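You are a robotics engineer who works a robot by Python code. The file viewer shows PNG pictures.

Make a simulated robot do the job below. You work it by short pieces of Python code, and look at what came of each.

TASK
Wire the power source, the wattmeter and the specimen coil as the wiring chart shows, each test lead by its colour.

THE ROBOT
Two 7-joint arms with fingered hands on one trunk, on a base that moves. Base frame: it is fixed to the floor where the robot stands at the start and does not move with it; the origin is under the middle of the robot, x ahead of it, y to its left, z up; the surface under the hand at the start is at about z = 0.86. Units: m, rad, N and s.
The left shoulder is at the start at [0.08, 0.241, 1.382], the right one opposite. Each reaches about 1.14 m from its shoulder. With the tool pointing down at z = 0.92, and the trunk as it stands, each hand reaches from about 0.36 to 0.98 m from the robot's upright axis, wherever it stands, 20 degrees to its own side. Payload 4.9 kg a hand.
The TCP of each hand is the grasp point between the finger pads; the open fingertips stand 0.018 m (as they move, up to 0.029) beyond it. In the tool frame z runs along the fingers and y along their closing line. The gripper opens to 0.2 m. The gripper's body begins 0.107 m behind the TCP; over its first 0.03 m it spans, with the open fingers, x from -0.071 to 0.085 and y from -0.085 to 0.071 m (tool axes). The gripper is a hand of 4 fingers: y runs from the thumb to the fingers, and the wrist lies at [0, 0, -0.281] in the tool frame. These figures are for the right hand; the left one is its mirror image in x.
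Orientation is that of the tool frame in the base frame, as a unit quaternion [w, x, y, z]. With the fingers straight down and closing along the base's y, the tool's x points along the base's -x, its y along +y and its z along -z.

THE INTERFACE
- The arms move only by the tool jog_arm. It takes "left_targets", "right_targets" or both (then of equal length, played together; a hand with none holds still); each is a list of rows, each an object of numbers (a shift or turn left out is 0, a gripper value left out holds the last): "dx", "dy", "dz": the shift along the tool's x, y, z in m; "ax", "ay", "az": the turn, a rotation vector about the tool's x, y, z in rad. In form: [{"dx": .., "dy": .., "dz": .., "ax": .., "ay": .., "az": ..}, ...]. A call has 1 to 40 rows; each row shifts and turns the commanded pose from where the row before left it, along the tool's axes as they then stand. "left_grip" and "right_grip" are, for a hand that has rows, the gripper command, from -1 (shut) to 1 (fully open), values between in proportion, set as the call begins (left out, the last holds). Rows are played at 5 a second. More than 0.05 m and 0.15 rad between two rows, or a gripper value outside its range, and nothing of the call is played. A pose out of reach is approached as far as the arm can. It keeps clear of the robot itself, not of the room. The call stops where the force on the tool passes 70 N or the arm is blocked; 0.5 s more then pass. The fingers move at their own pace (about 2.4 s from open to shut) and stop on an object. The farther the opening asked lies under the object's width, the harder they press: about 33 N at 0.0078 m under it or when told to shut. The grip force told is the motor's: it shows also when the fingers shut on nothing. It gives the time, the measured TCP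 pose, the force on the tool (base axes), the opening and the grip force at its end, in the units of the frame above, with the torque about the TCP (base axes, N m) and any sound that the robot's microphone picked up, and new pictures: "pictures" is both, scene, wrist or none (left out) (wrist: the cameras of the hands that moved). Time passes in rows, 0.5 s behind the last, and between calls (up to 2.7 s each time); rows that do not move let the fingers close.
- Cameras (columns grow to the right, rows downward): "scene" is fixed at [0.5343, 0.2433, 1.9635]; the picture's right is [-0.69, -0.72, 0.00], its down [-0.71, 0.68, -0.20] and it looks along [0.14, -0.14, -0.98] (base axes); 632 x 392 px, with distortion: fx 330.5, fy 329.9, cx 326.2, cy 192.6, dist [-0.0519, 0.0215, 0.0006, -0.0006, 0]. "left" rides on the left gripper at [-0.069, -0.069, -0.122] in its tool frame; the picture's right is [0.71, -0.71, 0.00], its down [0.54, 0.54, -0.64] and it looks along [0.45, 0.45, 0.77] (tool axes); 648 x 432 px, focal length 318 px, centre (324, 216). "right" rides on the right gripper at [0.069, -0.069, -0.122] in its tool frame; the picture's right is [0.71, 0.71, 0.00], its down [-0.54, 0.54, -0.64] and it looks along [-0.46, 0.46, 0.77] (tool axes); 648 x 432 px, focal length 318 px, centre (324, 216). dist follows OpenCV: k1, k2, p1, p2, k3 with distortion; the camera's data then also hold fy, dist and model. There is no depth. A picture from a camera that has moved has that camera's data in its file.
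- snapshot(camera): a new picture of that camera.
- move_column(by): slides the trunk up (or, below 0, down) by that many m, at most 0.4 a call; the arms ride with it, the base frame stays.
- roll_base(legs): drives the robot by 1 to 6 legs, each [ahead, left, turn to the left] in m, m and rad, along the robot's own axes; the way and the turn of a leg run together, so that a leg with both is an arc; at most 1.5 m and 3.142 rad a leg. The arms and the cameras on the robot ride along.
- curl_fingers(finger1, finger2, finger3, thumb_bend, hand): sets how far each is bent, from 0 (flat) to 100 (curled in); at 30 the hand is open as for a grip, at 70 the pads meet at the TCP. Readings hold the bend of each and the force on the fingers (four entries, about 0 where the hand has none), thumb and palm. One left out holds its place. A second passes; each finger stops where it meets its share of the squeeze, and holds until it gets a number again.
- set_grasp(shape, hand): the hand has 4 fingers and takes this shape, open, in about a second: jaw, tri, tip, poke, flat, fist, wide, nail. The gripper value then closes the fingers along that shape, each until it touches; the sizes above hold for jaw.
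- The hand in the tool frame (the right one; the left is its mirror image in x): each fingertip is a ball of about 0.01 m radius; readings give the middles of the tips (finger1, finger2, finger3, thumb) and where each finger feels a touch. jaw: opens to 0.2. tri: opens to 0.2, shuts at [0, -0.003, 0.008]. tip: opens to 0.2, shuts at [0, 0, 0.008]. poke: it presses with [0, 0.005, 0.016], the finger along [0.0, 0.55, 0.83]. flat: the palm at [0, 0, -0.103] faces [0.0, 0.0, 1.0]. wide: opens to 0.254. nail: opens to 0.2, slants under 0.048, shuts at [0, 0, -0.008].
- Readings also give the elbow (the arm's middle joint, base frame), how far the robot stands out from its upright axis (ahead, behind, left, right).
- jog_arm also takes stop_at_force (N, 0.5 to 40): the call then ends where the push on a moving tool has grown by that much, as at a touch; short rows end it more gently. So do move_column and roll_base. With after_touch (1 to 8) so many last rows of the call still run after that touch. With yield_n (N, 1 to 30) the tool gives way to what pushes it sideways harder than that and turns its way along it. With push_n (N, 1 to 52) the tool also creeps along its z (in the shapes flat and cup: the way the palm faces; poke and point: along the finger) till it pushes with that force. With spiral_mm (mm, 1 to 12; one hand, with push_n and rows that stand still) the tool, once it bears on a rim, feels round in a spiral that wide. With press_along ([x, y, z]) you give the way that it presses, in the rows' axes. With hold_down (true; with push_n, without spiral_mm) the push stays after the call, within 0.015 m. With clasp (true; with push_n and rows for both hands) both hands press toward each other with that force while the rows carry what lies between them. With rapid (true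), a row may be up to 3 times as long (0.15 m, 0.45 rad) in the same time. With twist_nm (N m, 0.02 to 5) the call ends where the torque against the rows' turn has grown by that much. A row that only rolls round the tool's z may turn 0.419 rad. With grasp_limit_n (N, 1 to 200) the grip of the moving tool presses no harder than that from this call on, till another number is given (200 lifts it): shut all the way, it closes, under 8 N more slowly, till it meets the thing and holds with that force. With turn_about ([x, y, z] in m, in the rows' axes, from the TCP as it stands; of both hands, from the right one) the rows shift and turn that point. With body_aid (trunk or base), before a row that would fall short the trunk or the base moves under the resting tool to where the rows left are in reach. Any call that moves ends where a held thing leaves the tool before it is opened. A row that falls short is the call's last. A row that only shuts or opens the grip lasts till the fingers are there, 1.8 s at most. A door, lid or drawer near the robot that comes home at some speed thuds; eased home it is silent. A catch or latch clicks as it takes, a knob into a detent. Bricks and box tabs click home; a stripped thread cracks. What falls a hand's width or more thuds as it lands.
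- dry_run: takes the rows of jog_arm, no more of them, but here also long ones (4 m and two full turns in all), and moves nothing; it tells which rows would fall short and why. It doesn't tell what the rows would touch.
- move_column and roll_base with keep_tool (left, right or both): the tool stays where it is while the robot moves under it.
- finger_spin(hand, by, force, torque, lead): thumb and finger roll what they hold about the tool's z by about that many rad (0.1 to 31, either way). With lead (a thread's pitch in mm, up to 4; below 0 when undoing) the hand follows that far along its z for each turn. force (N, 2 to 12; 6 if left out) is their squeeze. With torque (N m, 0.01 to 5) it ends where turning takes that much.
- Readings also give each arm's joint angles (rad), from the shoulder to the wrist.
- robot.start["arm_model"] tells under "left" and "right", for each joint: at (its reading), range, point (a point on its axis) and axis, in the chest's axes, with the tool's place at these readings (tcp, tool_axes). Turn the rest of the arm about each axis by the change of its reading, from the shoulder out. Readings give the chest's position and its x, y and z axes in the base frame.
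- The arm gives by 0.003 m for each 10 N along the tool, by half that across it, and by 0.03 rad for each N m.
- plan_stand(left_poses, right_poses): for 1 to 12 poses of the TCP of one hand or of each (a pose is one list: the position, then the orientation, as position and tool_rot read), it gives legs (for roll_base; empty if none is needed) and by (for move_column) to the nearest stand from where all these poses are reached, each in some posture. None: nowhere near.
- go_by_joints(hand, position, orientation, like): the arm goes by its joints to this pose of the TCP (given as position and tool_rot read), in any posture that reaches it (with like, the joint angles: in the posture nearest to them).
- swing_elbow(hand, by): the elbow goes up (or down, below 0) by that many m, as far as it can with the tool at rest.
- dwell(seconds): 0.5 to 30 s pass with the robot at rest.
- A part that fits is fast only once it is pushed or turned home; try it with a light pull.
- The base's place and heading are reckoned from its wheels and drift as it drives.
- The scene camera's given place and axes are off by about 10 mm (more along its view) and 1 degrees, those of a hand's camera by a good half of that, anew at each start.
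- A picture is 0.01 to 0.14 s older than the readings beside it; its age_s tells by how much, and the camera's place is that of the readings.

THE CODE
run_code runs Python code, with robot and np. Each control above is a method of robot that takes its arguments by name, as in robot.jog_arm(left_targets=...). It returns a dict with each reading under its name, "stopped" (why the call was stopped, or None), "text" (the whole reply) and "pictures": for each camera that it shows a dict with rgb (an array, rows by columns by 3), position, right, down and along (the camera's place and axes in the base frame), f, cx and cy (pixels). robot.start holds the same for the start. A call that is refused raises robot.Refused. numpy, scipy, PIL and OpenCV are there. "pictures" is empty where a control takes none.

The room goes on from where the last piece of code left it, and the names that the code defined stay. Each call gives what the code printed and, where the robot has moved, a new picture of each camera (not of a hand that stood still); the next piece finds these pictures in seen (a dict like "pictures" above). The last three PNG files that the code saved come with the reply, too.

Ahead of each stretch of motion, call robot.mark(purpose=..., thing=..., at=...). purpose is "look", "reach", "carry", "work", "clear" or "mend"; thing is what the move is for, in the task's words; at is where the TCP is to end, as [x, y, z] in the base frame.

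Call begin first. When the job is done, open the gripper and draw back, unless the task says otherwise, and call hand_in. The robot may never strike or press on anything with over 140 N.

Request:
begin()

```text
The code runs in /workdir/runs/start0.
time_s: 0.0
left_position: [0.6886, 0.3619, 1.1917]
left_tool_rot: [-0.001, 0.0, 1.0, 0.0]
left_ft_force: [-1.0, 0.5, -1.0]
left_moment: [0.0, 0.01, 0.04]
left_opening: 0.1999
left_finger_force: 0.1
left_shape: jaw
left_bend: [30.0, 30.0, 30.0, 30.0]
left_finger forces: [0.0, 0.0, 0.1, 0.0, 0.1, 0.1]
left_fingertips: [[-0.1094, 0.0001, 0.0079], [0.0, 0.1098, 0.0081], [0.1098, 0.0007, 0.008], [0.0004, -0.1106, 0.0086]]
left_joint angles: [1.033, 1.815, -1.587, 1.735, -1.333, 1.513, -0.878]
left_elbow: [0.339, 0.592, 1.4896]
right_position: [0.6378, -0.1138, 1.1827]
right_tool_rot: [-0.001, -0.001, 1.0, -0.001]
right_ft_force: [-0.8, 0.0, 0.1]
right_moment: [0.01, 0.02, 0.0]
right_opening: 0.2001
right_finger_force: 0.1
right_shape: jaw
right_bend: [30.0, 30.0, 30.0, 30.0]
right_finger forces: [0.0, 0.1, 0.0, 0.1, 0.1, 0.0]
right_fingertips: [[0.1094, -0.0001, 0.0085], [0.0003, 0.1095, 0.0083], [-0.109, -0.0002, 0.0081], [-0.0004, -0.1104, 0.0079]]
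right_joint angles: [0.592, 1.335, -1.175, 1.892, 1.452, -2.014, -0.346]
right_elbow: [0.4639, -0.4553, 1.296]
trunk travel left (down, up): [-0.4, 0.44]
robot x, y, heading: [0.0004, 0.0004, 0.002]
stands out: [0.809, 0.3, 0.681, 0.539]
chest position: [0.0076, 0.001, 1.381]
chest axes: [[1.0, 0.0, -0.005], [0.0, 1.0, -0.0009], [0.005, 0.0009, 1.0]]
at 0 s; pictures: scene, right, left
```

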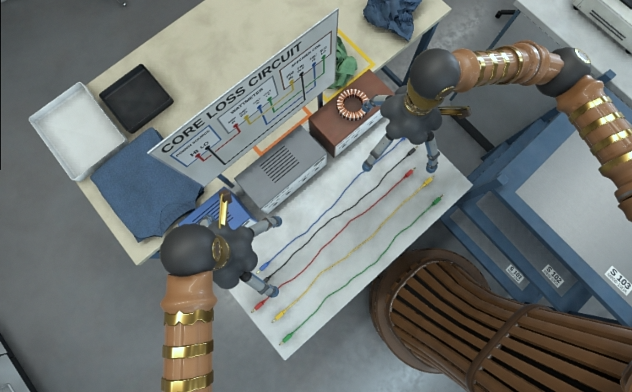

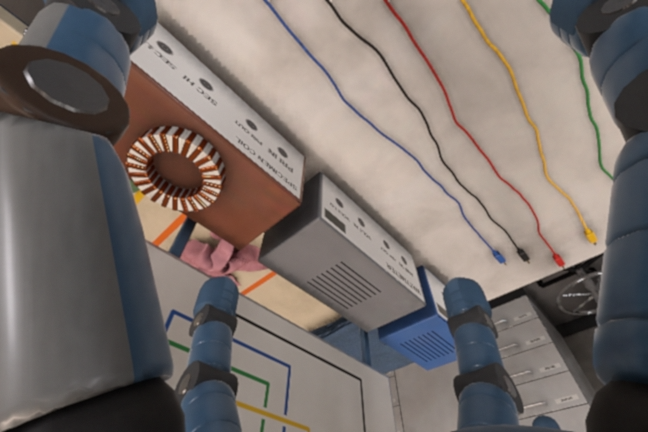

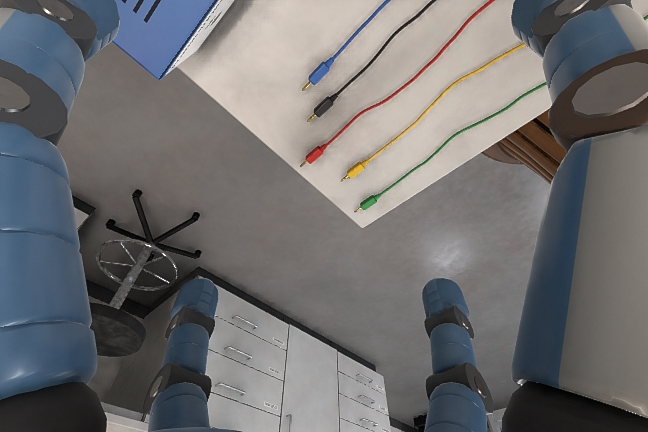

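```python
from PIL import Image
import cv2
st=robot.start
print(st.keys())
for k,v in st['pictures'].items():
    print(k,{a:(b if a!='rgb' else b.shape) for a,b in v.items()})
print(st['arm_model'])
def up(img,box,s,name):
    x0,y0,x1,y1=box
    Image.fromarray(img[y0:y1,x0:x1]).resize((int((x1-x0)*s),int((y1-y0)*s)),Image.BICUBIC).save(name)
sc=st['pictures']['scene']['rgb']
up(sc,(140,0,360,200),6,'a.png')
up(sc,(170,50,480,370),4,'b.png')
up(st['pictures']['right']['rgb'],(0,0,648,432),2.5,'c.png')
```

```text
dict_keys(['stopped', 'text', 'time_s', 'left_position', 'left_tool_rot', 'left_ft_force', 'left_moment', 'left_opening', 'left_finger_force', 'left_shape', 'left_bend', 'left_finger forces', 'left_fingertips', 'left_joint angles', 'left_elbow', 'right_position', 'right_tool_rot', 'right_ft_force', 'right_moment', 'right_opening', 'right_finger_force', 'right_shape', 'right_bend', 'right_finger forces', 'right_fingertips', 'right_joint angles', 'right_elbow', 'trunk travel left (down, up)', 'robot x, y, heading', 'stands out', 'chest position', 'chest axes', 'pictures', 'arm_model'])
scene {'position': array([0.5343, 0.2433, 1.9635]), 'right': array([-0.6931, -0.7209,  0.    ]), 'down': array([-0.7062,  0.679 , -0.2007]), 'along': array([ 0.1446, -0.1391, -0.9797]), 'f': 330.5, 'cx': 326.2, 'cy': 192.6, 'fy': 329.9, 'dist': array([-0.0519,  0.0215,  0.0006, -0.0006,  0.    ]), 'model': 'radial', 'age_s': 0.025, 'rgb': (392, 632, 3)}
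right {'position': array([ 0.5697, -0.1828,  1.3061]), 'right': array([-7.063e-01,  7.079e-01,  7.000e-04]), 'down': array([0.5426, 0.5407, 0.6428]), 'along': array([ 0.4546,  0.4544, -0.766 ]), 'f': 317.6, 'cx': 324.0, 'cy': 216.0, 'age_s': 0.042, 'rgb': (432, 648, 3)}
left {'position': array([0.7576, 0.2917, 1.3157]), 'right': array([-0.7068, -0.7074,  0.0011]), 'down': array([-0.5407,  0.5413,  0.6438]), 'along': array([-0.456 ,  0.4544, -0.7651]), 'f': 317.6, 'cx': 324.0, 'cy': 216.0, 'age_s': 0.02, 'rgb': (432, 648, 3)}
{'left': {'at': [1.03341, 1.81549, -1.58738, 1.73451, -1.3343, 1.51268, -0.87842], 'range': [[-1.8675, 1.8675], [-1.15192, 2.16421], [-2.56563, 2.56563], [0.03491, 2.56563], [-2.86234, 2.86234], [-2.00713, 2.00713], [-3.00197, 3.00197]], 'point': [[0.0726, 0.2396, 0.111], [0.0731, 0.2397, 0.0007], [0.1396, 0.3515, 0.0337], [0.3303, 0.5913, 0.11], [0.4579, 0.5377, 0.1131], [0.6737, 0.3588, 0.0985], [0.6743, 0.3589, 0.0285]], 'axis': [[-0.005, -0.0009, 1.0], [0.8591, -0.5118, 0.0038], [-0.4954, -0.8333, -0.2455], [0.1146, 0.2175, -0.9693], [-0.7689, 0.6373, 0.0521], [0.6384, 0.7697, 0.0064], [-0.0088, -0.0011, 1.0]], 'slides': [False, False, False, False, False, False, False], 'tcp': [0.6762, 0.3591, -0.1822], 'tool_axes': [[-1.0, 0.0, -0.0088], [0.0, 1.0, 0.0011], [0.0088, 0.0011, -1.0]]}, 'right': {'at': [0.59132, 1.33518, -1.17461, 1.89124, 1.45194, -2.01376, -0.34592], 'range': [[-1.8675, 1.8675], [-1.15192, 2.16421], [-2.56563, 2.56563], [0.03491, 2.56563], [-2.86234, 2.86234], [-2.00713, 2.00713], [-3.00197, 3.00197]], 'point': [[0.0726, -0.2423, 0.1106], [0.0731, -0.2422, 0.0003], [0.1816, -0.3149, -0.0305], [0.459, -0.4549, -0.0868], [0.5384, -0.3547, -0.0338], [0.6233, -0.1162, 0.0874], [0.6239, -0.1161, 0.0174]], 'axis': [[0.005, 0.0009, -1.0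], [-0.5575, -0.8302, -0.0035], [0.8084, -0.5419, -0.2299], [-0.0409, -0.4413, 0.8964], [0.3026, 0.8496, 0.432], [0.9407, -0.3392, 0.0082], [0.009, 0.0008, -1.0]], 'slides': [False, False, False, False, False, False, False], 'tcp': [0.6258, -0.116, -0.1933], 'tool_axes': [[-1.0, 0.0001, -0.009], [0.0001, 1.0, 0.0008], [0.009, 0.0008, -1.0]]}}
at 0 s; pictures: a.png, b.png, c.png
```

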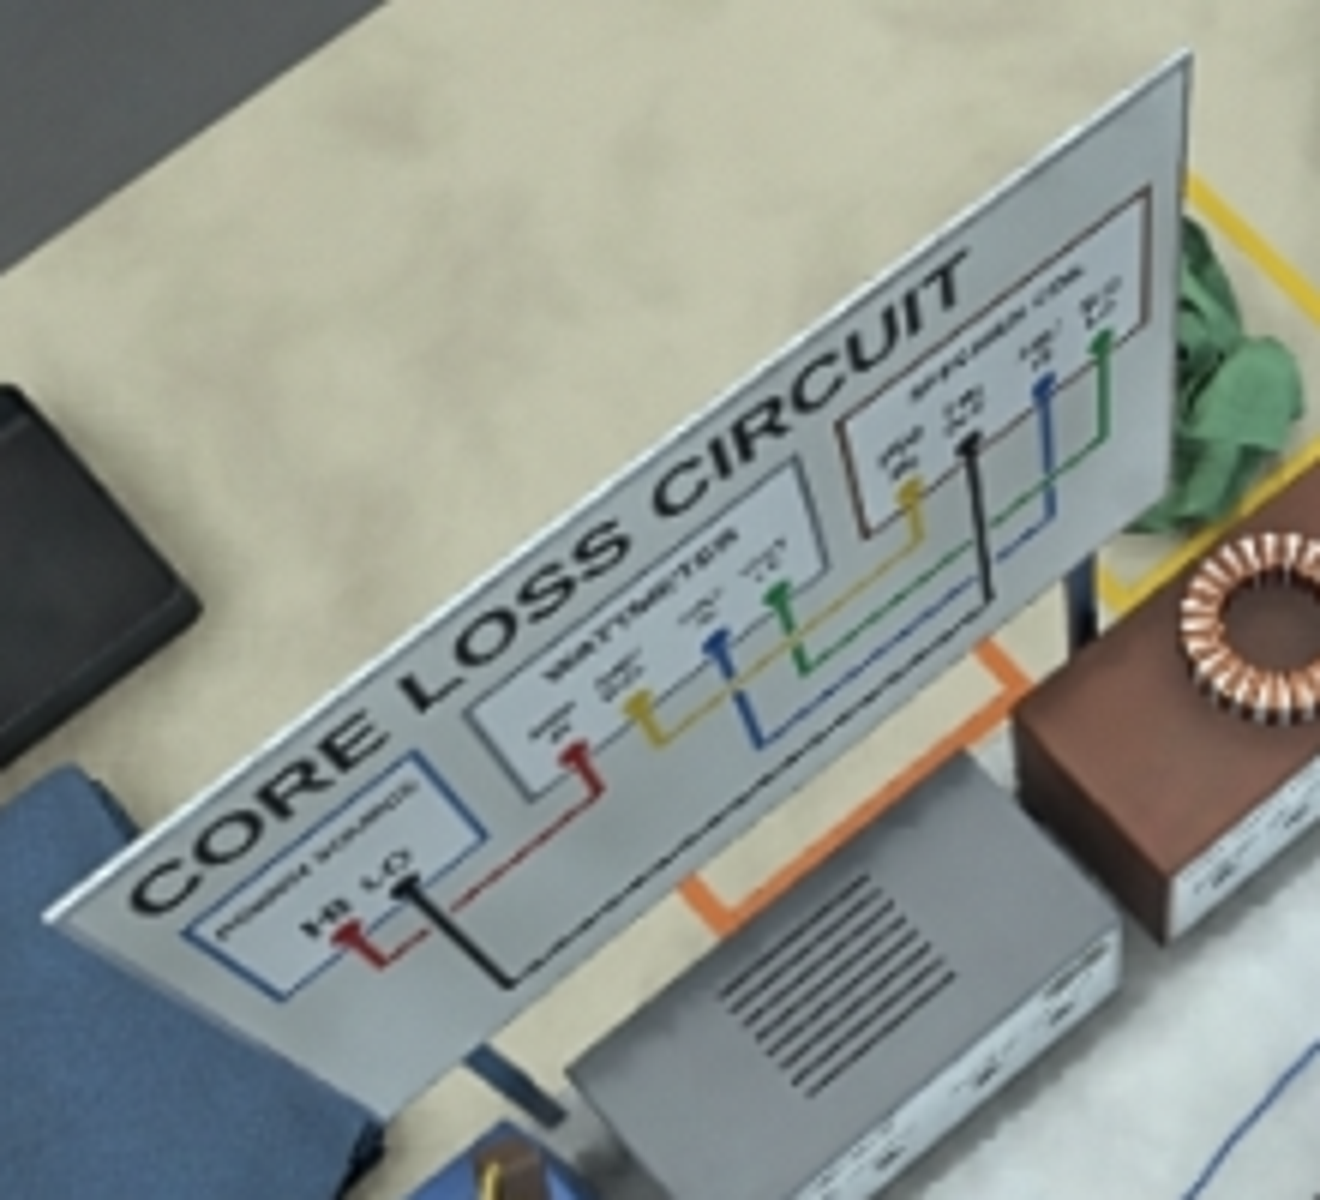

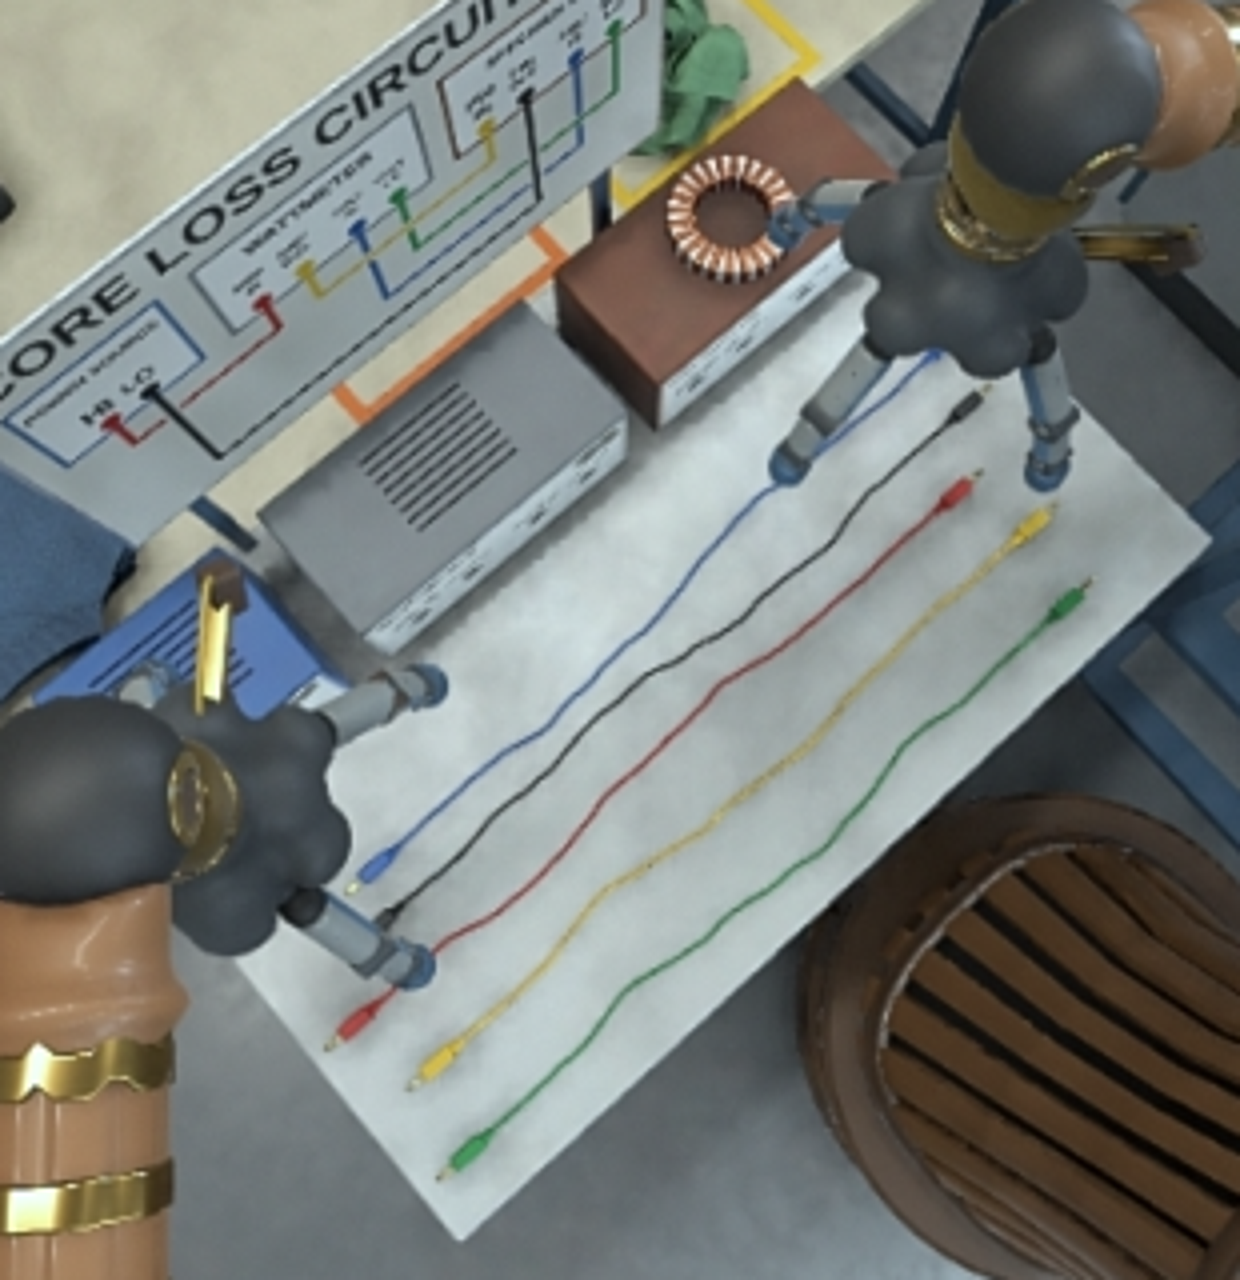

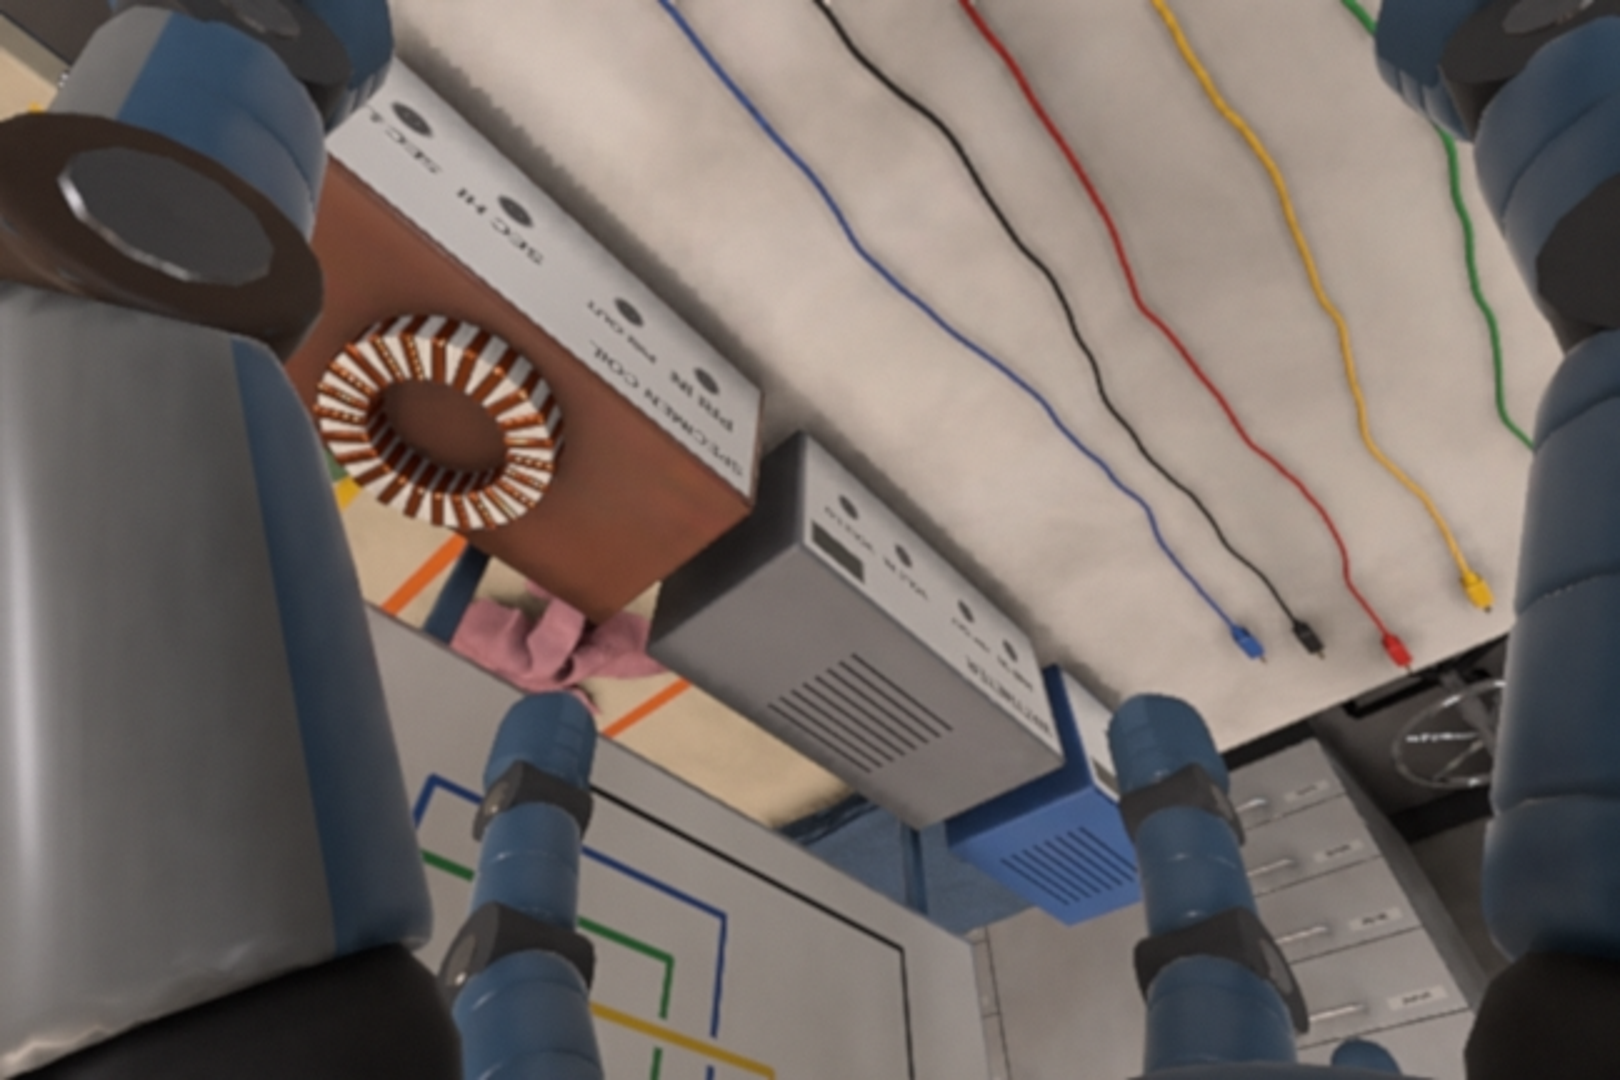

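```python
from scipy.spatial.transform import Rotation as Rot
np.set_printoptions(precision=4,suppress=True,linewidth=160)
P0=st['pictures']
def camR(c): return np.array([c['right'],c['down'],c['along']],float)
def Kmat(c): return np.array([[c['f'],0,c['cx']],[0,c.get('fy',c['f']),c['cy']],[0,0,1.]])
def ray(c,u,v):
    d=c.get('dist',None)
    if d is not None:
        p=cv2.undistortPoints(np.array([[[u,v]]],float),Kmat(c),np.array(d,float))[0,0]
    else: p=np.array([(u-c['cx'])/c['f'],(v-c['cy'])/c['f']])
    r=camR(c).T@np.array([p[0],p[1],1.]); return r/np.linalg.norm(r)
def proj(c,X):
    X=np.atleast_2d(np.array(X,float)); q=(X-c['position'])@camR(c).T
    d=c.get('dist',None)
    uv,_=cv2.projectPoints(q,np.zeros(3),np.zeros(3),Kmat(c),np.zeros(5) if d is None else np.array(d,float))
    return uv[:,0,:]
def onz(c,u,v,z):
    r=ray(c,u,v); return c['position']+r*(z-c['position'][2])/r[2]
def onplane(c,u,v,p,n):
    r=ray(c,u,v); return c['position']+r*(np.dot(np.array(p)-c['position'],n))/np.dot(r,n)
def tri(obs):
    A=np.zeros((3,3));b=np.zeros(3)
    for c,u,v in obs:
        r=ray(c,u,v);M=np.eye(3)-np.outer(r,r);A+=M;b+=M@c['position']
    X=np.linalg.solve(A,b)
    return X,[float(np.linalg.norm(np.cross(X-c['position'],ray(c,u,v)))) for c,u,v in obs]
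def rect(c,o,ex,ey,w,h,res):
    us,vs=np.meshgrid(np.arange(int(w/res))*res,np.arange(int(h/res))*res)
    X=np.array(o)+us[...,None]*np.array(ex)+vs[...,None]*np.array(ey)
    uv=proj(c,X.reshape(-1,3)).reshape(us.shape+(2,)).astype(np.float32)
    return cv2.remap(c['rgb'],uv[...,0],uv[...,1],cv2.INTER_CUBIC)
S,L,Rr=P0['scene'],P0['left'],P0['right']
def s4(x,y): return 170+(x+.5)/4-.5,50+(y+.5)/4-.5
def r25(x,y): return (x+.5)/2.5-.5,(y+.5)/2.5-.5
print('blue',tri([(S,*s4(376,866)),(L,319,73),(Rr,*r25(1246,641))]), tri([(L,319,73),(Rr,*r25(1246,641))]))
print('red',tri([(S,*s4(357,1023)),(L,314,155),(Rr,*r25(1397,650))]), tri([(L,314,155),(Rr,*r25(1397,650))]))
print('yellow',tri([(S,*s4(438,1062)),(L,355,171),(Rr,*r25(1476,590))]), tri([(L,355,171),(Rr,*r25(1476,590))]))
print('black',tri([(L,323,107),(Rr,*r25(1307,637))]))
print('green',tri([(S,*s4(470,1152)),(L,368,203)]))
for n,a,b in [('coil TL',(660,388),(751,503)),('coil BL',(657,428),(763,392)),('coil back L',(556,270),(597,622)),('watt TR',(627,418),(803,545)),('watt TL',(364,637),(1063,762)),('watt backR',(527,303),(650,648)),('watt backL',(260,515),(925,828)),('PRI IN',(697,383),(706,381)),('PRI OUT',(742,347),(628,312)),('SEC HI',(805,292),(515,210)),('VOLT LO',(588,476),(849,507)),('VOLT HI',(537,519),(904,555)),('AMP OUT',(472,573),(965,611)),('AMP IN',(420,617),(1009,650))]:
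    print(n,tri([(S,*s4(*a)),(Rr,*r25(*b))]))
for n,p in [('blueR',(935,355)),('blackR',(965,408)),('redR',(955,493)),('yelR',(1033,525)),('grnR',(1068,603)),('corner',(1212,541)),('corner',(460,1242))]:
    print(n,onz(S,*s4(*p),0.865))
im=rect(S,[1.05,0.55,0.86],[0,-1,0],[-1,0,0],1.0,0.75,0.0008)
Image.fromarray(im).save('a.png')
up(L['rgb'],(270,30,430,240),6,'b.png')
```

```text
blue (array([0.6629, 0.3969, 0.8653]), [0.007036163573792313, 0.013164909481951701, 0.007458306605027877]) (array([0.664 , 0.3884, 0.8723]), [0.00934204306394375, 0.009342043063943813])
red (array([0.5809, 0.4919, 0.8646]), [0.005382516413098385, 0.012579103978724505, 0.008562333672549263]) (array([0.5829, 0.4825, 0.8717]), [0.009727790863835446, 0.009727790863835125])
yellow (array([0.5131, 0.4645, 0.8652]), [0.005839779155080487, 0.011555729930595298, 0.0078099841703331745]) (array([0.5154, 0.456 , 0.8712]), [0.008749277782737963, 0.008749277782738183])
black (array([0.6276, 0.4173, 0.8721]), [0.0094803015133603, 0.00948030151336046])
green (array([0.4425, 0.4968, 0.8452]), [0.006230196445535449, 0.006230196445535631])
coil TL (array([ 0.7726, -0.0221,  0.9666]), [0.0023659709346887177, 0.002365970934688657])
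coil BL (array([ 0.7727, -0.0236,  0.8515]), [0.00023797237272347302, 0.00023797237272353246])
coil back L (array([ 0.9005, -0.0302,  0.973 ]), [0.001982298265626774, 0.0019822982656267935])
watt TR (array([0.7714, 0.0154, 0.9713]), [0.0020626944211738084, 0.0020626944211739376])
watt TL (array([0.7816, 0.2806, 0.9785]), [0.0009928339071219121, 0.0009928339071219954])
watt backR (array([0.8959, 0.0061, 0.9734]), [0.0021382861487751603, 0.002138286148775224])
watt backL (array([0.9058, 0.276 , 0.9807]), [0.0008672685310173406, 0.0008672685310171045])
PRI IN (array([ 0.77  , -0.0665,  0.8946]), [0.0012161896824376007, 0.0012161896824378997])
PRI OUT (array([ 0.7703, -0.1215,  0.8856]), [0.00320597406876148, 0.003205974068761302])
SEC HI (array([ 0.7664, -0.1957,  0.8886]), [0.0019279251262082878, 0.00192792512620799])
VOLT LO (array([0.774 , 0.0577, 0.8965]), [0.0008993884827782394, 0.0008993884827781194])
VOLT HI (array([0.776, 0.114, 0.897]), [0.000506338317905376, 0.0005063383179056453])
AMP OUT (array([0.7789, 0.1842, 0.8994]), [0.0003428548676958701, 0.00034285486769601017])
AMP IN (array([0.7809, 0.2397, 0.9004]), [0.0001445571759870999, 0.00014455717598718302])
blueR [ 0.6488 -0.2446  0.865 ]
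blackR [ 0.5968 -0.2278  0.865 ]
redR [ 0.5502 -0.1652  0.865 ]
yelR [ 0.484  -0.1931  0.865 ]
grnR [ 0.417  -0.1644  0.865 ]
corner [ 0.3665 -0.2953  0.865 ]
corner [0.4023 0.5491 0.865 ]
at 0 s; pictures: a.png, b.png
```

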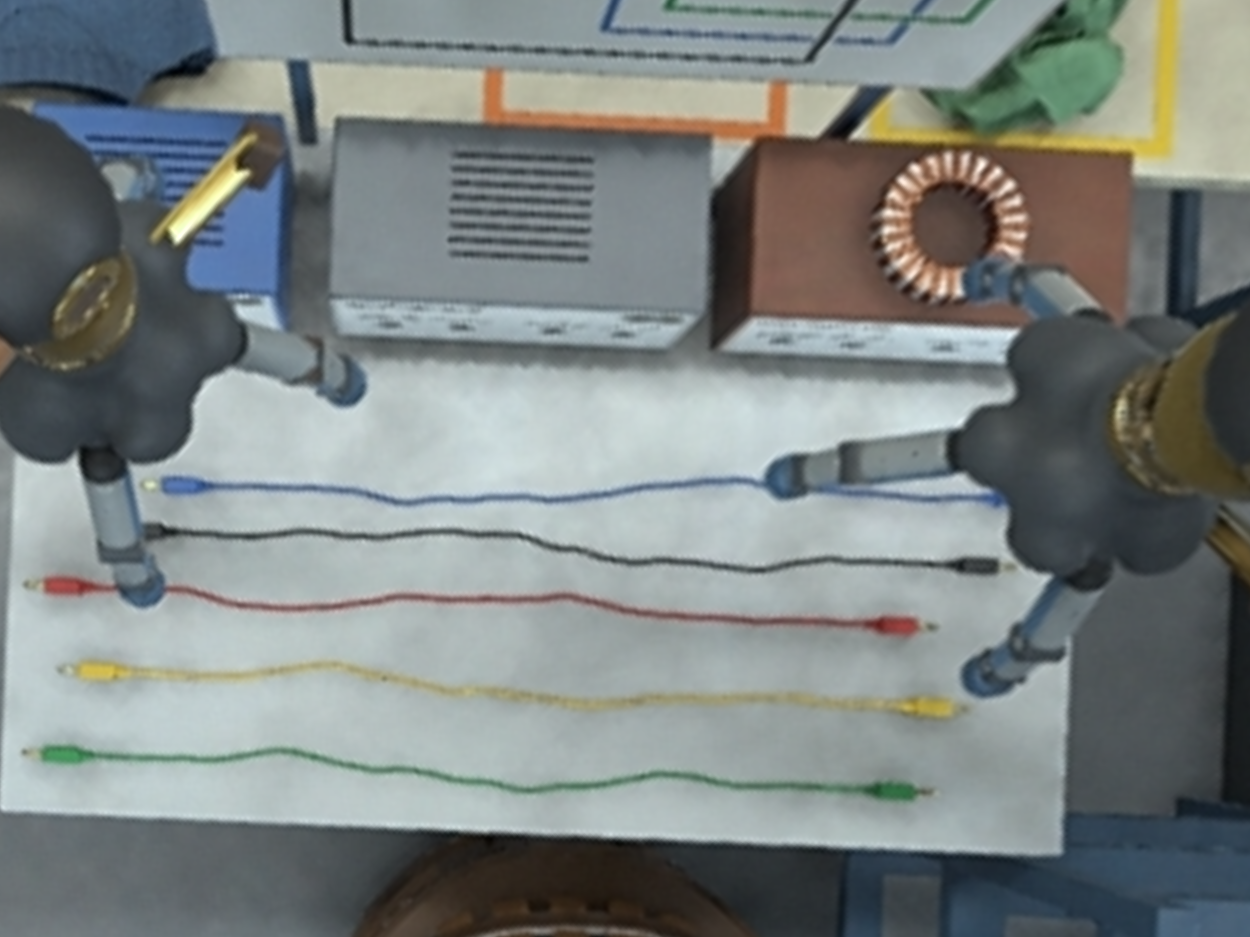

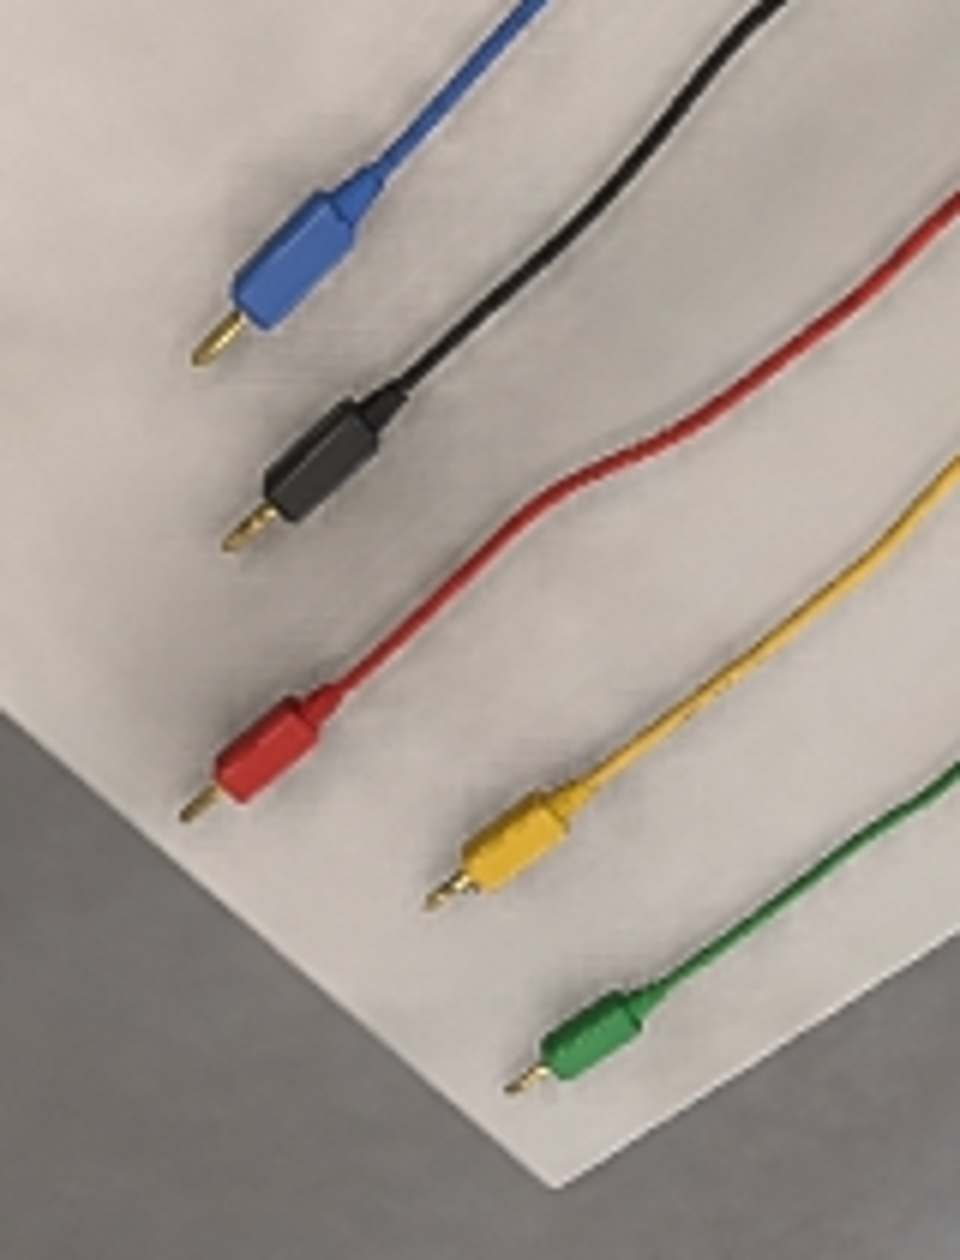

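```python
robot.mark(purpose="reach",thing="blue test lead, left plug",at=[0.66,0.39,0.88])
r=robot.curl_fingers(hand='left',finger1=100)
print(r['text'])
a=robot.snapshot(camera='left')['pictures']['left']; b=robot.snapshot(camera='scene')['pictures']['scene']
up(b['rgb'],(150,170,310,330),6,'a.png')
```

```text
time_s: 2.0
left_position: [0.687, 0.3608, 1.1938]
left_tool_rot: [-0.001, 0.0, 1.0, -0.001]
left_ft_force: [-0.3, -0.3, -0.4]
left_mean force: [-0.23, -0.04, 0.23]
left_moment: [-0.03, -0.01, -0.03]
left_opening: 0.096
left_finger_force: 0.0
left_shape: fingers
left_bend: [75.0, 30.0, 30.0, 32.0]
left_finger forces: [0.0, 0.0, 0.1, 0.0, 0.0, 0.0]
left_fingertips: [[-0.0082, -0.0003, -0.0071], [0.0, 0.1098, 0.0081], [0.1098, 0.0007, 0.008], [0.0004, -0.1106, 0.0086]]
left_joint angles: [1.035, 1.817, -1.587, 1.738, -1.332, 1.513, -0.876]
left_elbow: [0.3363, 0.5923, 1.4894]
right_position: [0.6376, -0.1142, 1.1831]
right_tool_rot: [-0.001, -0.001, 1.0, -0.001]
right_ft_force: [0.3, -1.0, 0.8]
right_mean force: [0.01, 0.05, 0.15]
right_moment: [0.03, -0.02, 0.02]
right_opening: 0.2001
right_finger_force: 0.1
right_shape: jaw
right_bend: [30.0, 30.0, 30.0, 30.0]
right_finger forces: [0.0, 0.1, 0.0, 0.0, 0.0, 0.0]
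right_fingertips: [[0.1094, -0.0001, 0.0085], [0.0003, 0.1095, 0.0083], [-0.109, -0.0002, 0.0081], [-0.0004, -0.1104, 0.0079]]
right_joint angles: [0.592, 1.335, -1.175, 1.89, 1.454, -2.016, -0.346]
right_elbow: [0.4644, -0.4562, 1.294]
trunk travel left (down, up): [-0.4, 0.44]
robot x, y, heading: [0.0004, 0.0004, 0.002]
stands out: [0.78, 0.3, 0.682, 0.539]
chest position: [0.0074, 0.001, 1.381]
chest axes: [[1.0, 0.0, -0.0049], [0.0, 1.0, -0.0009], [0.0049, 0.0009, 1.0]]
at 2 s; pictures: scene, left, a.png
```

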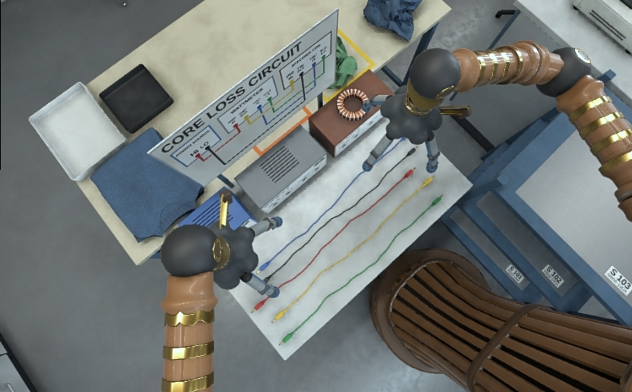

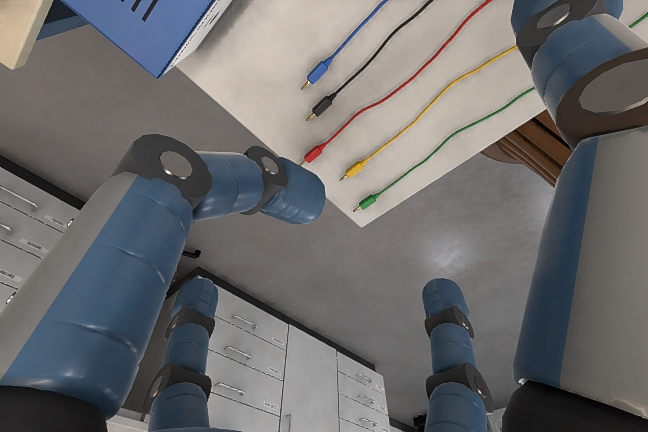

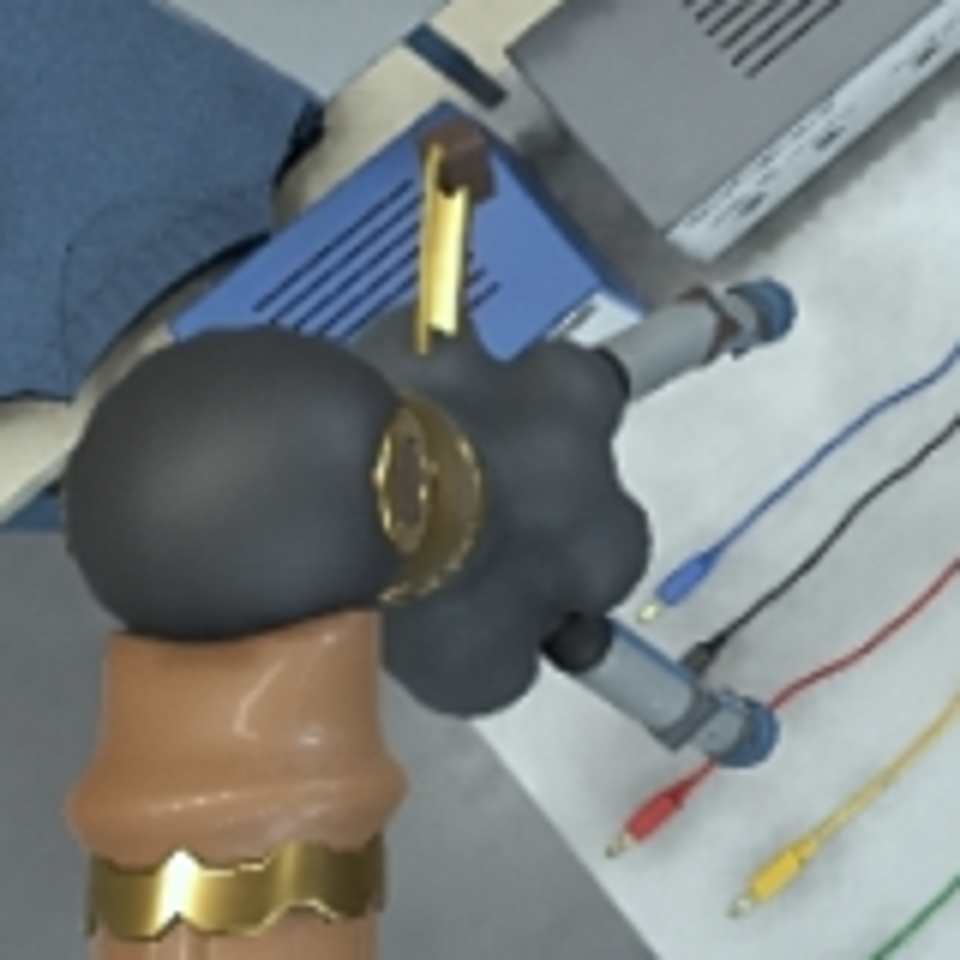

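```python
r=robot.snapshot(camera='left'); print(r['text'])
up(r['pictures']['left']['rgb'],(0,0,648,432),2,'a.png')
```

```text
taken
at 2 s; pictures: a.png
```

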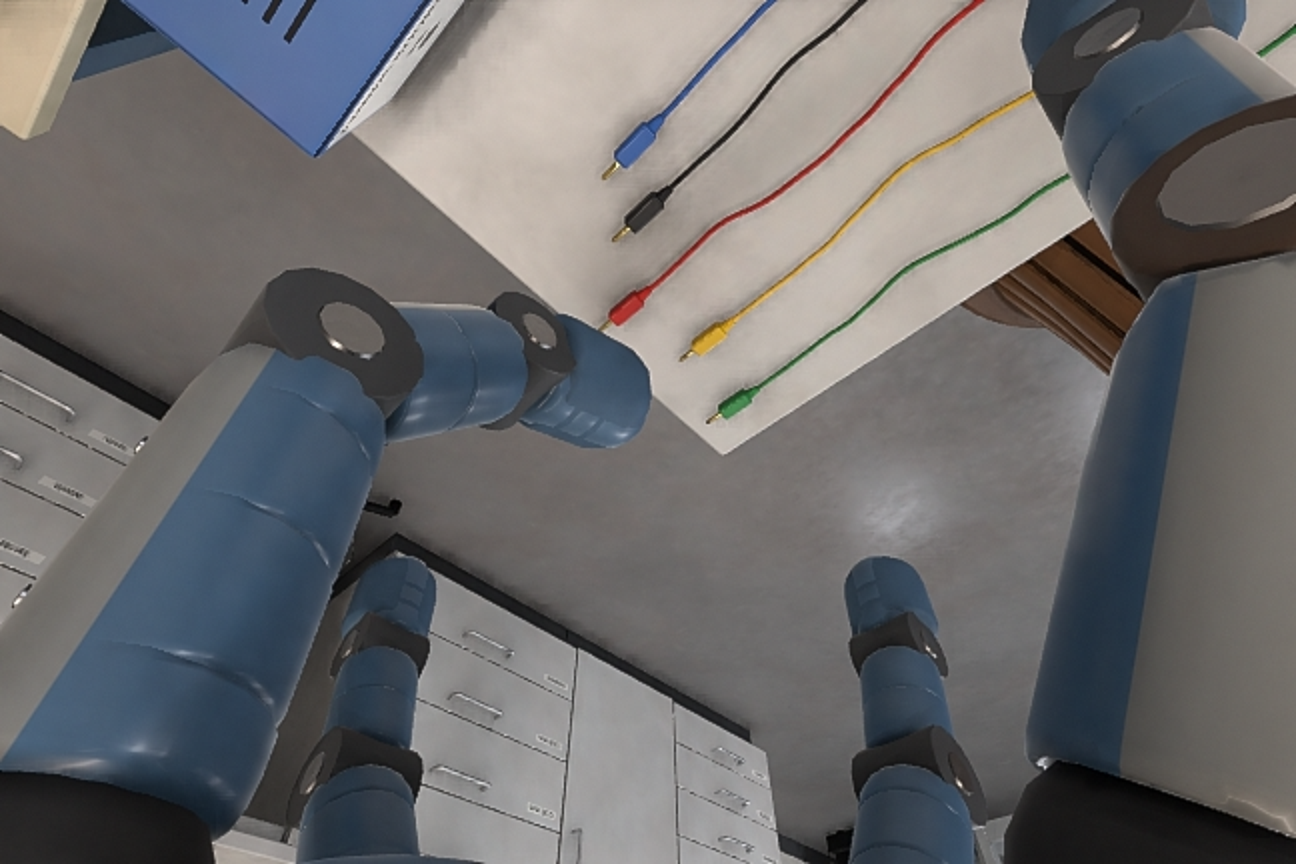

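```python
def Rq(q): return Rot.from_quat([q[1],q[2],q[3],q[0]]).as_matrix()
def qR(R):
    q=Rot.from_matrix(R).as_quat(); return [q[3],q[0],q[1],q[2]]
def toolcam(c,p,q):
    R=Rq(q); d=dict(c); d['position']=R.T@(c['position']-np.array(p))
    for k in('right','down','along'): d[k]=R.T@c[k]
    return d
cl=toolcam(L,st['left_position'],st['left_tool_rot']); cr=toolcam(Rr,st['right_position'],st['right_tool_rot'])
print({k:cl[k] for k in('position','right','down','along')});print({k:cr[k] for k in('position','right','down','along')})
for n,(u,v) in dict(PIP=(350,328),DIP=(540,328)).items():
    print('curled',n,onplane(cl,u/2,v/2,[0,-0.012,0],[0,1,0]))
print('tip',proj(cl,[-0.0082,-0.0003,-0.0071])*2, proj(cl,[[0,0.1098,0.0081],[0.1098,0.0007,0.008]])*2)
for n,(u,v) in dict(PIP=(312,775),DIP=(343,645)).items():
    print('f2 open',n,onplane(cl,u/2,v/2,[-0.012,0,0],[1,0,0]))
for n,(u,v) in dict(PIP=(962,773),DIP=(934,643)).items():
    print('f3 open',n,onplane(cl,u/2,v/2,[0,-0.012,0],[0,1,0]))
for n,(u,v) in dict(PIP=(1240,172),DIP=(1107,32)).items():
    print('thumb open',n,onplane(cl,u/2,v/2,[-0.012,0,0],[1,0,0]))
print('prox base',onplane(cl,80/2,790/2,[0,-0.006,0],[0,1,0]))
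```

```text
{'position': array([-0.0688, -0.0702, -0.1241]), 'right': array([ 0.7068, -0.7074,  0.0003]), 'down': array([ 0.542 ,  0.5413, -0.6427]), 'along': array([0.4545, 0.4544, 0.766 ])}
{'position': array([ 0.0685, -0.0691, -0.1231]), 'right': array([ 0.7049,  0.7093, -0.0007]), 'down': array([-0.5424,  0.5383, -0.645 ]), 'along': array([-0.457 ,  0.455 ,  0.7642])}
curled PIP [-0.0659 -0.012  -0.0515]
curled DIP [-0.0393 -0.012  -0.0198]
tip [[619.798  412.5217]] [[414.7737 579.3066]
 [873.2317 580.6706]]
f2 open PIP [-0.012   0.1002 -0.0605]
f2 open DIP [-0.012   0.1163 -0.0189]
f3 open PIP [ 0.0924 -0.012  -0.0621]
f3 open DIP [ 0.1069 -0.012  -0.0223]
thumb open PIP [-0.012  -0.0974 -0.0586]
thumb open DIP [-0.012  -0.1064 -0.0176]
prox base [-0.0629 -0.006  -0.1055]
at 2 s; pictures: none, as the robot has not moved
```

```python
def l6(x,y): return 270+(x+.5)/6-.5,30+(y+.5)/6-.5
for n,ps in dict(blue=[(195,362),(247,312),(338,215),(378,175),(234,292),(270,328)],black=[(225,548),(277,505),(363,415),(402,390),(264,485),(295,520)]).items():
    X=np.array([onz(L,*l6(*p),0.867) for p in ps]); print(n,X[:4],np.linalg.norm(np.diff(X,axis=0),axis=1))
AM=st['arm_model']
chest_p=np.array(st['chest position']); chest_R=np.array(st['chest axes']).T
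def fk(h,q,full=False):
    m=AM[h]; R=np.eye(3); t=np.zeros(3); pts=[]
    for i in range(7):
        a=np.array(m['axis'][i]);a/=np.linalg.norm(a);p=np.array(m['point'][i])
        pts.append(R@p+t)
        Ri=Rot.from_rotvec(a*(q[i]-m['at'][i])).as_matrix()
        t=R@(p-Ri@p)+t; R=R@Ri
    P=chest_p+chest_R@(R@np.array(m['tcp'])+t); RR=chest_R@R@np.array(m['tool_axes']).T
    return (P,RR,[chest_p+chest_R@p for p in pts]) if full else (P,RR)
print(fk('left',st['left_joint angles']),fk('right',st['right_joint angles']))
from scipy.optimize import least_squares
def ik(h,P,R,q0,w=0.02):
    lo,hi=np.array(AM[h]['range']).T
    def f(q):
        p,r=fk(h,q); return np.r_[(p-P)*10,Rot.from_matrix(r@R.T).as_rotvec()*3,w*(q-q0)]
    s=least_squares(f,np.clip(q0,lo+1e-3,hi-1e-3),bounds=(lo,hi)); return s.x,np.linalg.norm(s.fun[:6])
# hand frame: u forward(plug), w lateral, z tool
def Utool(h): return np.array([1,1,0])/2**.5 if h=='left' else np.array([-1,1,0])/2**.5
def Rhand(h,head,tilt,roll=0):
    f=np.array([np.cos(head),np.sin(head),0]);dn=np.array([0,0,-1.])
    z=dn*np.cos(tilt)+f*np.sin(tilt); u=f*np.cos(tilt)-dn*np.sin(tilt)
    W=np.array([u,np.cross(z,u),z]).T
    ut=Utool(h);zt=np.array([0,0,1.]);T=np.array([ut,np.cross(zt,ut),zt]).T
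    return Rot.from_rotvec(f*roll).as_matrix()@W@T.T
th=np.radians(10)
qL=np.array(st['left_joint angles']);qLf=qL.copy();qLf[4]+=np.pi;qLf[5]*=-1;qLf[6]+=np.pi
for q0 in(qL,qLf):
  for P,hd in [([0.66,0.37,0.88],90),([0.44,0.48,0.88],90),([0.73,0.06,0.91],0),([0.73,0.18,0.91],0),([0.73,0.45,0.91],0)]:
    q,e=ik('left',np.array(P),Rhand('left',np.radians(hd),th),q0);print(P,hd,q,round(e,4),fk('left',q,True)[2][3])
qR0=np.array(st['right_joint angles'])
for P,hd in [([0.65,-0.23,0.88],-90),([0.42,-0.15,0.88],-90),([0.73,-0.25,0.91],0),([0.73,0.24,0.91],0)]:
    q,e=ik('right',np.array(P),Rhand('right',np.radians(hd),th),qR0);print(P,hd,q,round(e,4),fk('right',q,True)[2][3])
```

```text
blue [[0.6729 0.4184 0.867 ]
 [0.6721 0.4019 0.867 ]
 [0.6721 0.3728 0.867 ]
 [0.6717 0.361  0.867 ]] [0.0166 0.0291 0.0119 0.0402 0.0112]
black [[0.6375 0.4463 0.867 ]
 [0.636  0.4294 0.867 ]
 [0.6368 0.3995 0.867 ]
 [0.6346 0.3891 0.867 ]] [0.0169 0.0299 0.0107 0.0397 0.0114]
(array([0.6825, 0.3591, 1.195 ]), array([[-1.    ,  0.0005,  0.0027],
       [ 0.0005,  1.    , -0.0012],
       [-0.0027, -0.0012, -1.    ]])) (array([ 0.6322, -0.1155,  1.1845]), array([[-1.    , -0.0001,  0.0038],
       [-0.0001,  1.    , -0.0005],
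       [-0.0038, -0.0006, -1.    ]]))
[0.66, 0.37, 0.88] 90 [ 0.9036  1.5336 -2.0468  1.7127 -1.8068  1.2397 -1.4637] 0.0001 [0.3857 0.5685 1.3456]
[0.44, 0.48, 0.88] 90 [ 1.373   1.6554 -2.2334  2.2006 -2.0459  1.1348 -1.3935] 0.0002 [0.2007 0.6733 1.3936]
[0.73, 0.06, 0.91] 0 [ 0.433   1.5507 -1.9897  1.6083 -1.7918  1.0942 -2.6602] 0.0004 [0.5021 0.3939 1.3553]
[0.73, 0.18, 0.91] 0 [ 0.6479  1.5787 -2.0202  1.6866 -1.7929  1.0425 -2.7972] 0.0004 [0.4599 0.481  1.3667]
[0.73, 0.45, 0.91] 0 [ 0.7727  1.911  -2.5186  1.698  -1.5724  0.4883 -3.002 ] 0.349 [0.4074 0.5256 1.4987]
[0.66, 0.37, 0.88] 90 [ 0.9037  1.5337 -2.0468  1.713   1.3347 -1.2396  1.678 ] 0.0001 [0.3857 0.5685 1.3456]
[0.44, 0.48, 0.88] 90 [ 1.3732  1.6555 -2.2333  2.2007  1.0955 -1.1347  1.7482] 0.0002 [0.2006 0.6733 1.3936]
[0.73, 0.06, 0.91] 0 [ 0.4331  1.5508 -1.9897  1.6086  1.3497 -1.0941  0.4815] 0.0004 [0.5021 0.3939 1.3554]
[0.73, 0.18, 0.91] 0 [ 0.648   1.5787 -2.0202  1.6868  1.3485 -1.0424  0.3446] 0.0004 [0.4599 0.481  1.3667]
[0.73, 0.45, 0.91] 0 [ 1.0452  1.5536 -1.9933  1.5782  1.4419 -1.001  -0.193 ] 0.0006 [0.3375 0.6083 1.3565]
[0.65, -0.23, 0.88] -90 [ 0.7614  0.7232 -1.2825  1.7514  0.5884 -2.0071  1.4446] 0.0003 [ 0.3288 -0.4227  1.0537]
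[0.42, -0.15, 0.88] -90 [ 0.9742  0.8451 -1.8889  2.2937  0.7837 -2.0071  2.1067] 0.0006 [ 0.2964 -0.4887  1.0747]
[0.73, -0.25, 0.91] 0 [ 0.8685  0.9877 -1.4504  1.6963  0.881  -1.6106 -0.056 ] 0.0002 [ 0.355  -0.5017  1.1391]
[0.73, 0.24, 0.91] 0 [-0.1923  1.1722 -1.3371  1.0045  0.9523 -1.473   0.3807] 0.0003 [ 0.4813 -0.1222  1.2164]
at 2 s; pictures: none, as the robot has not moved
```

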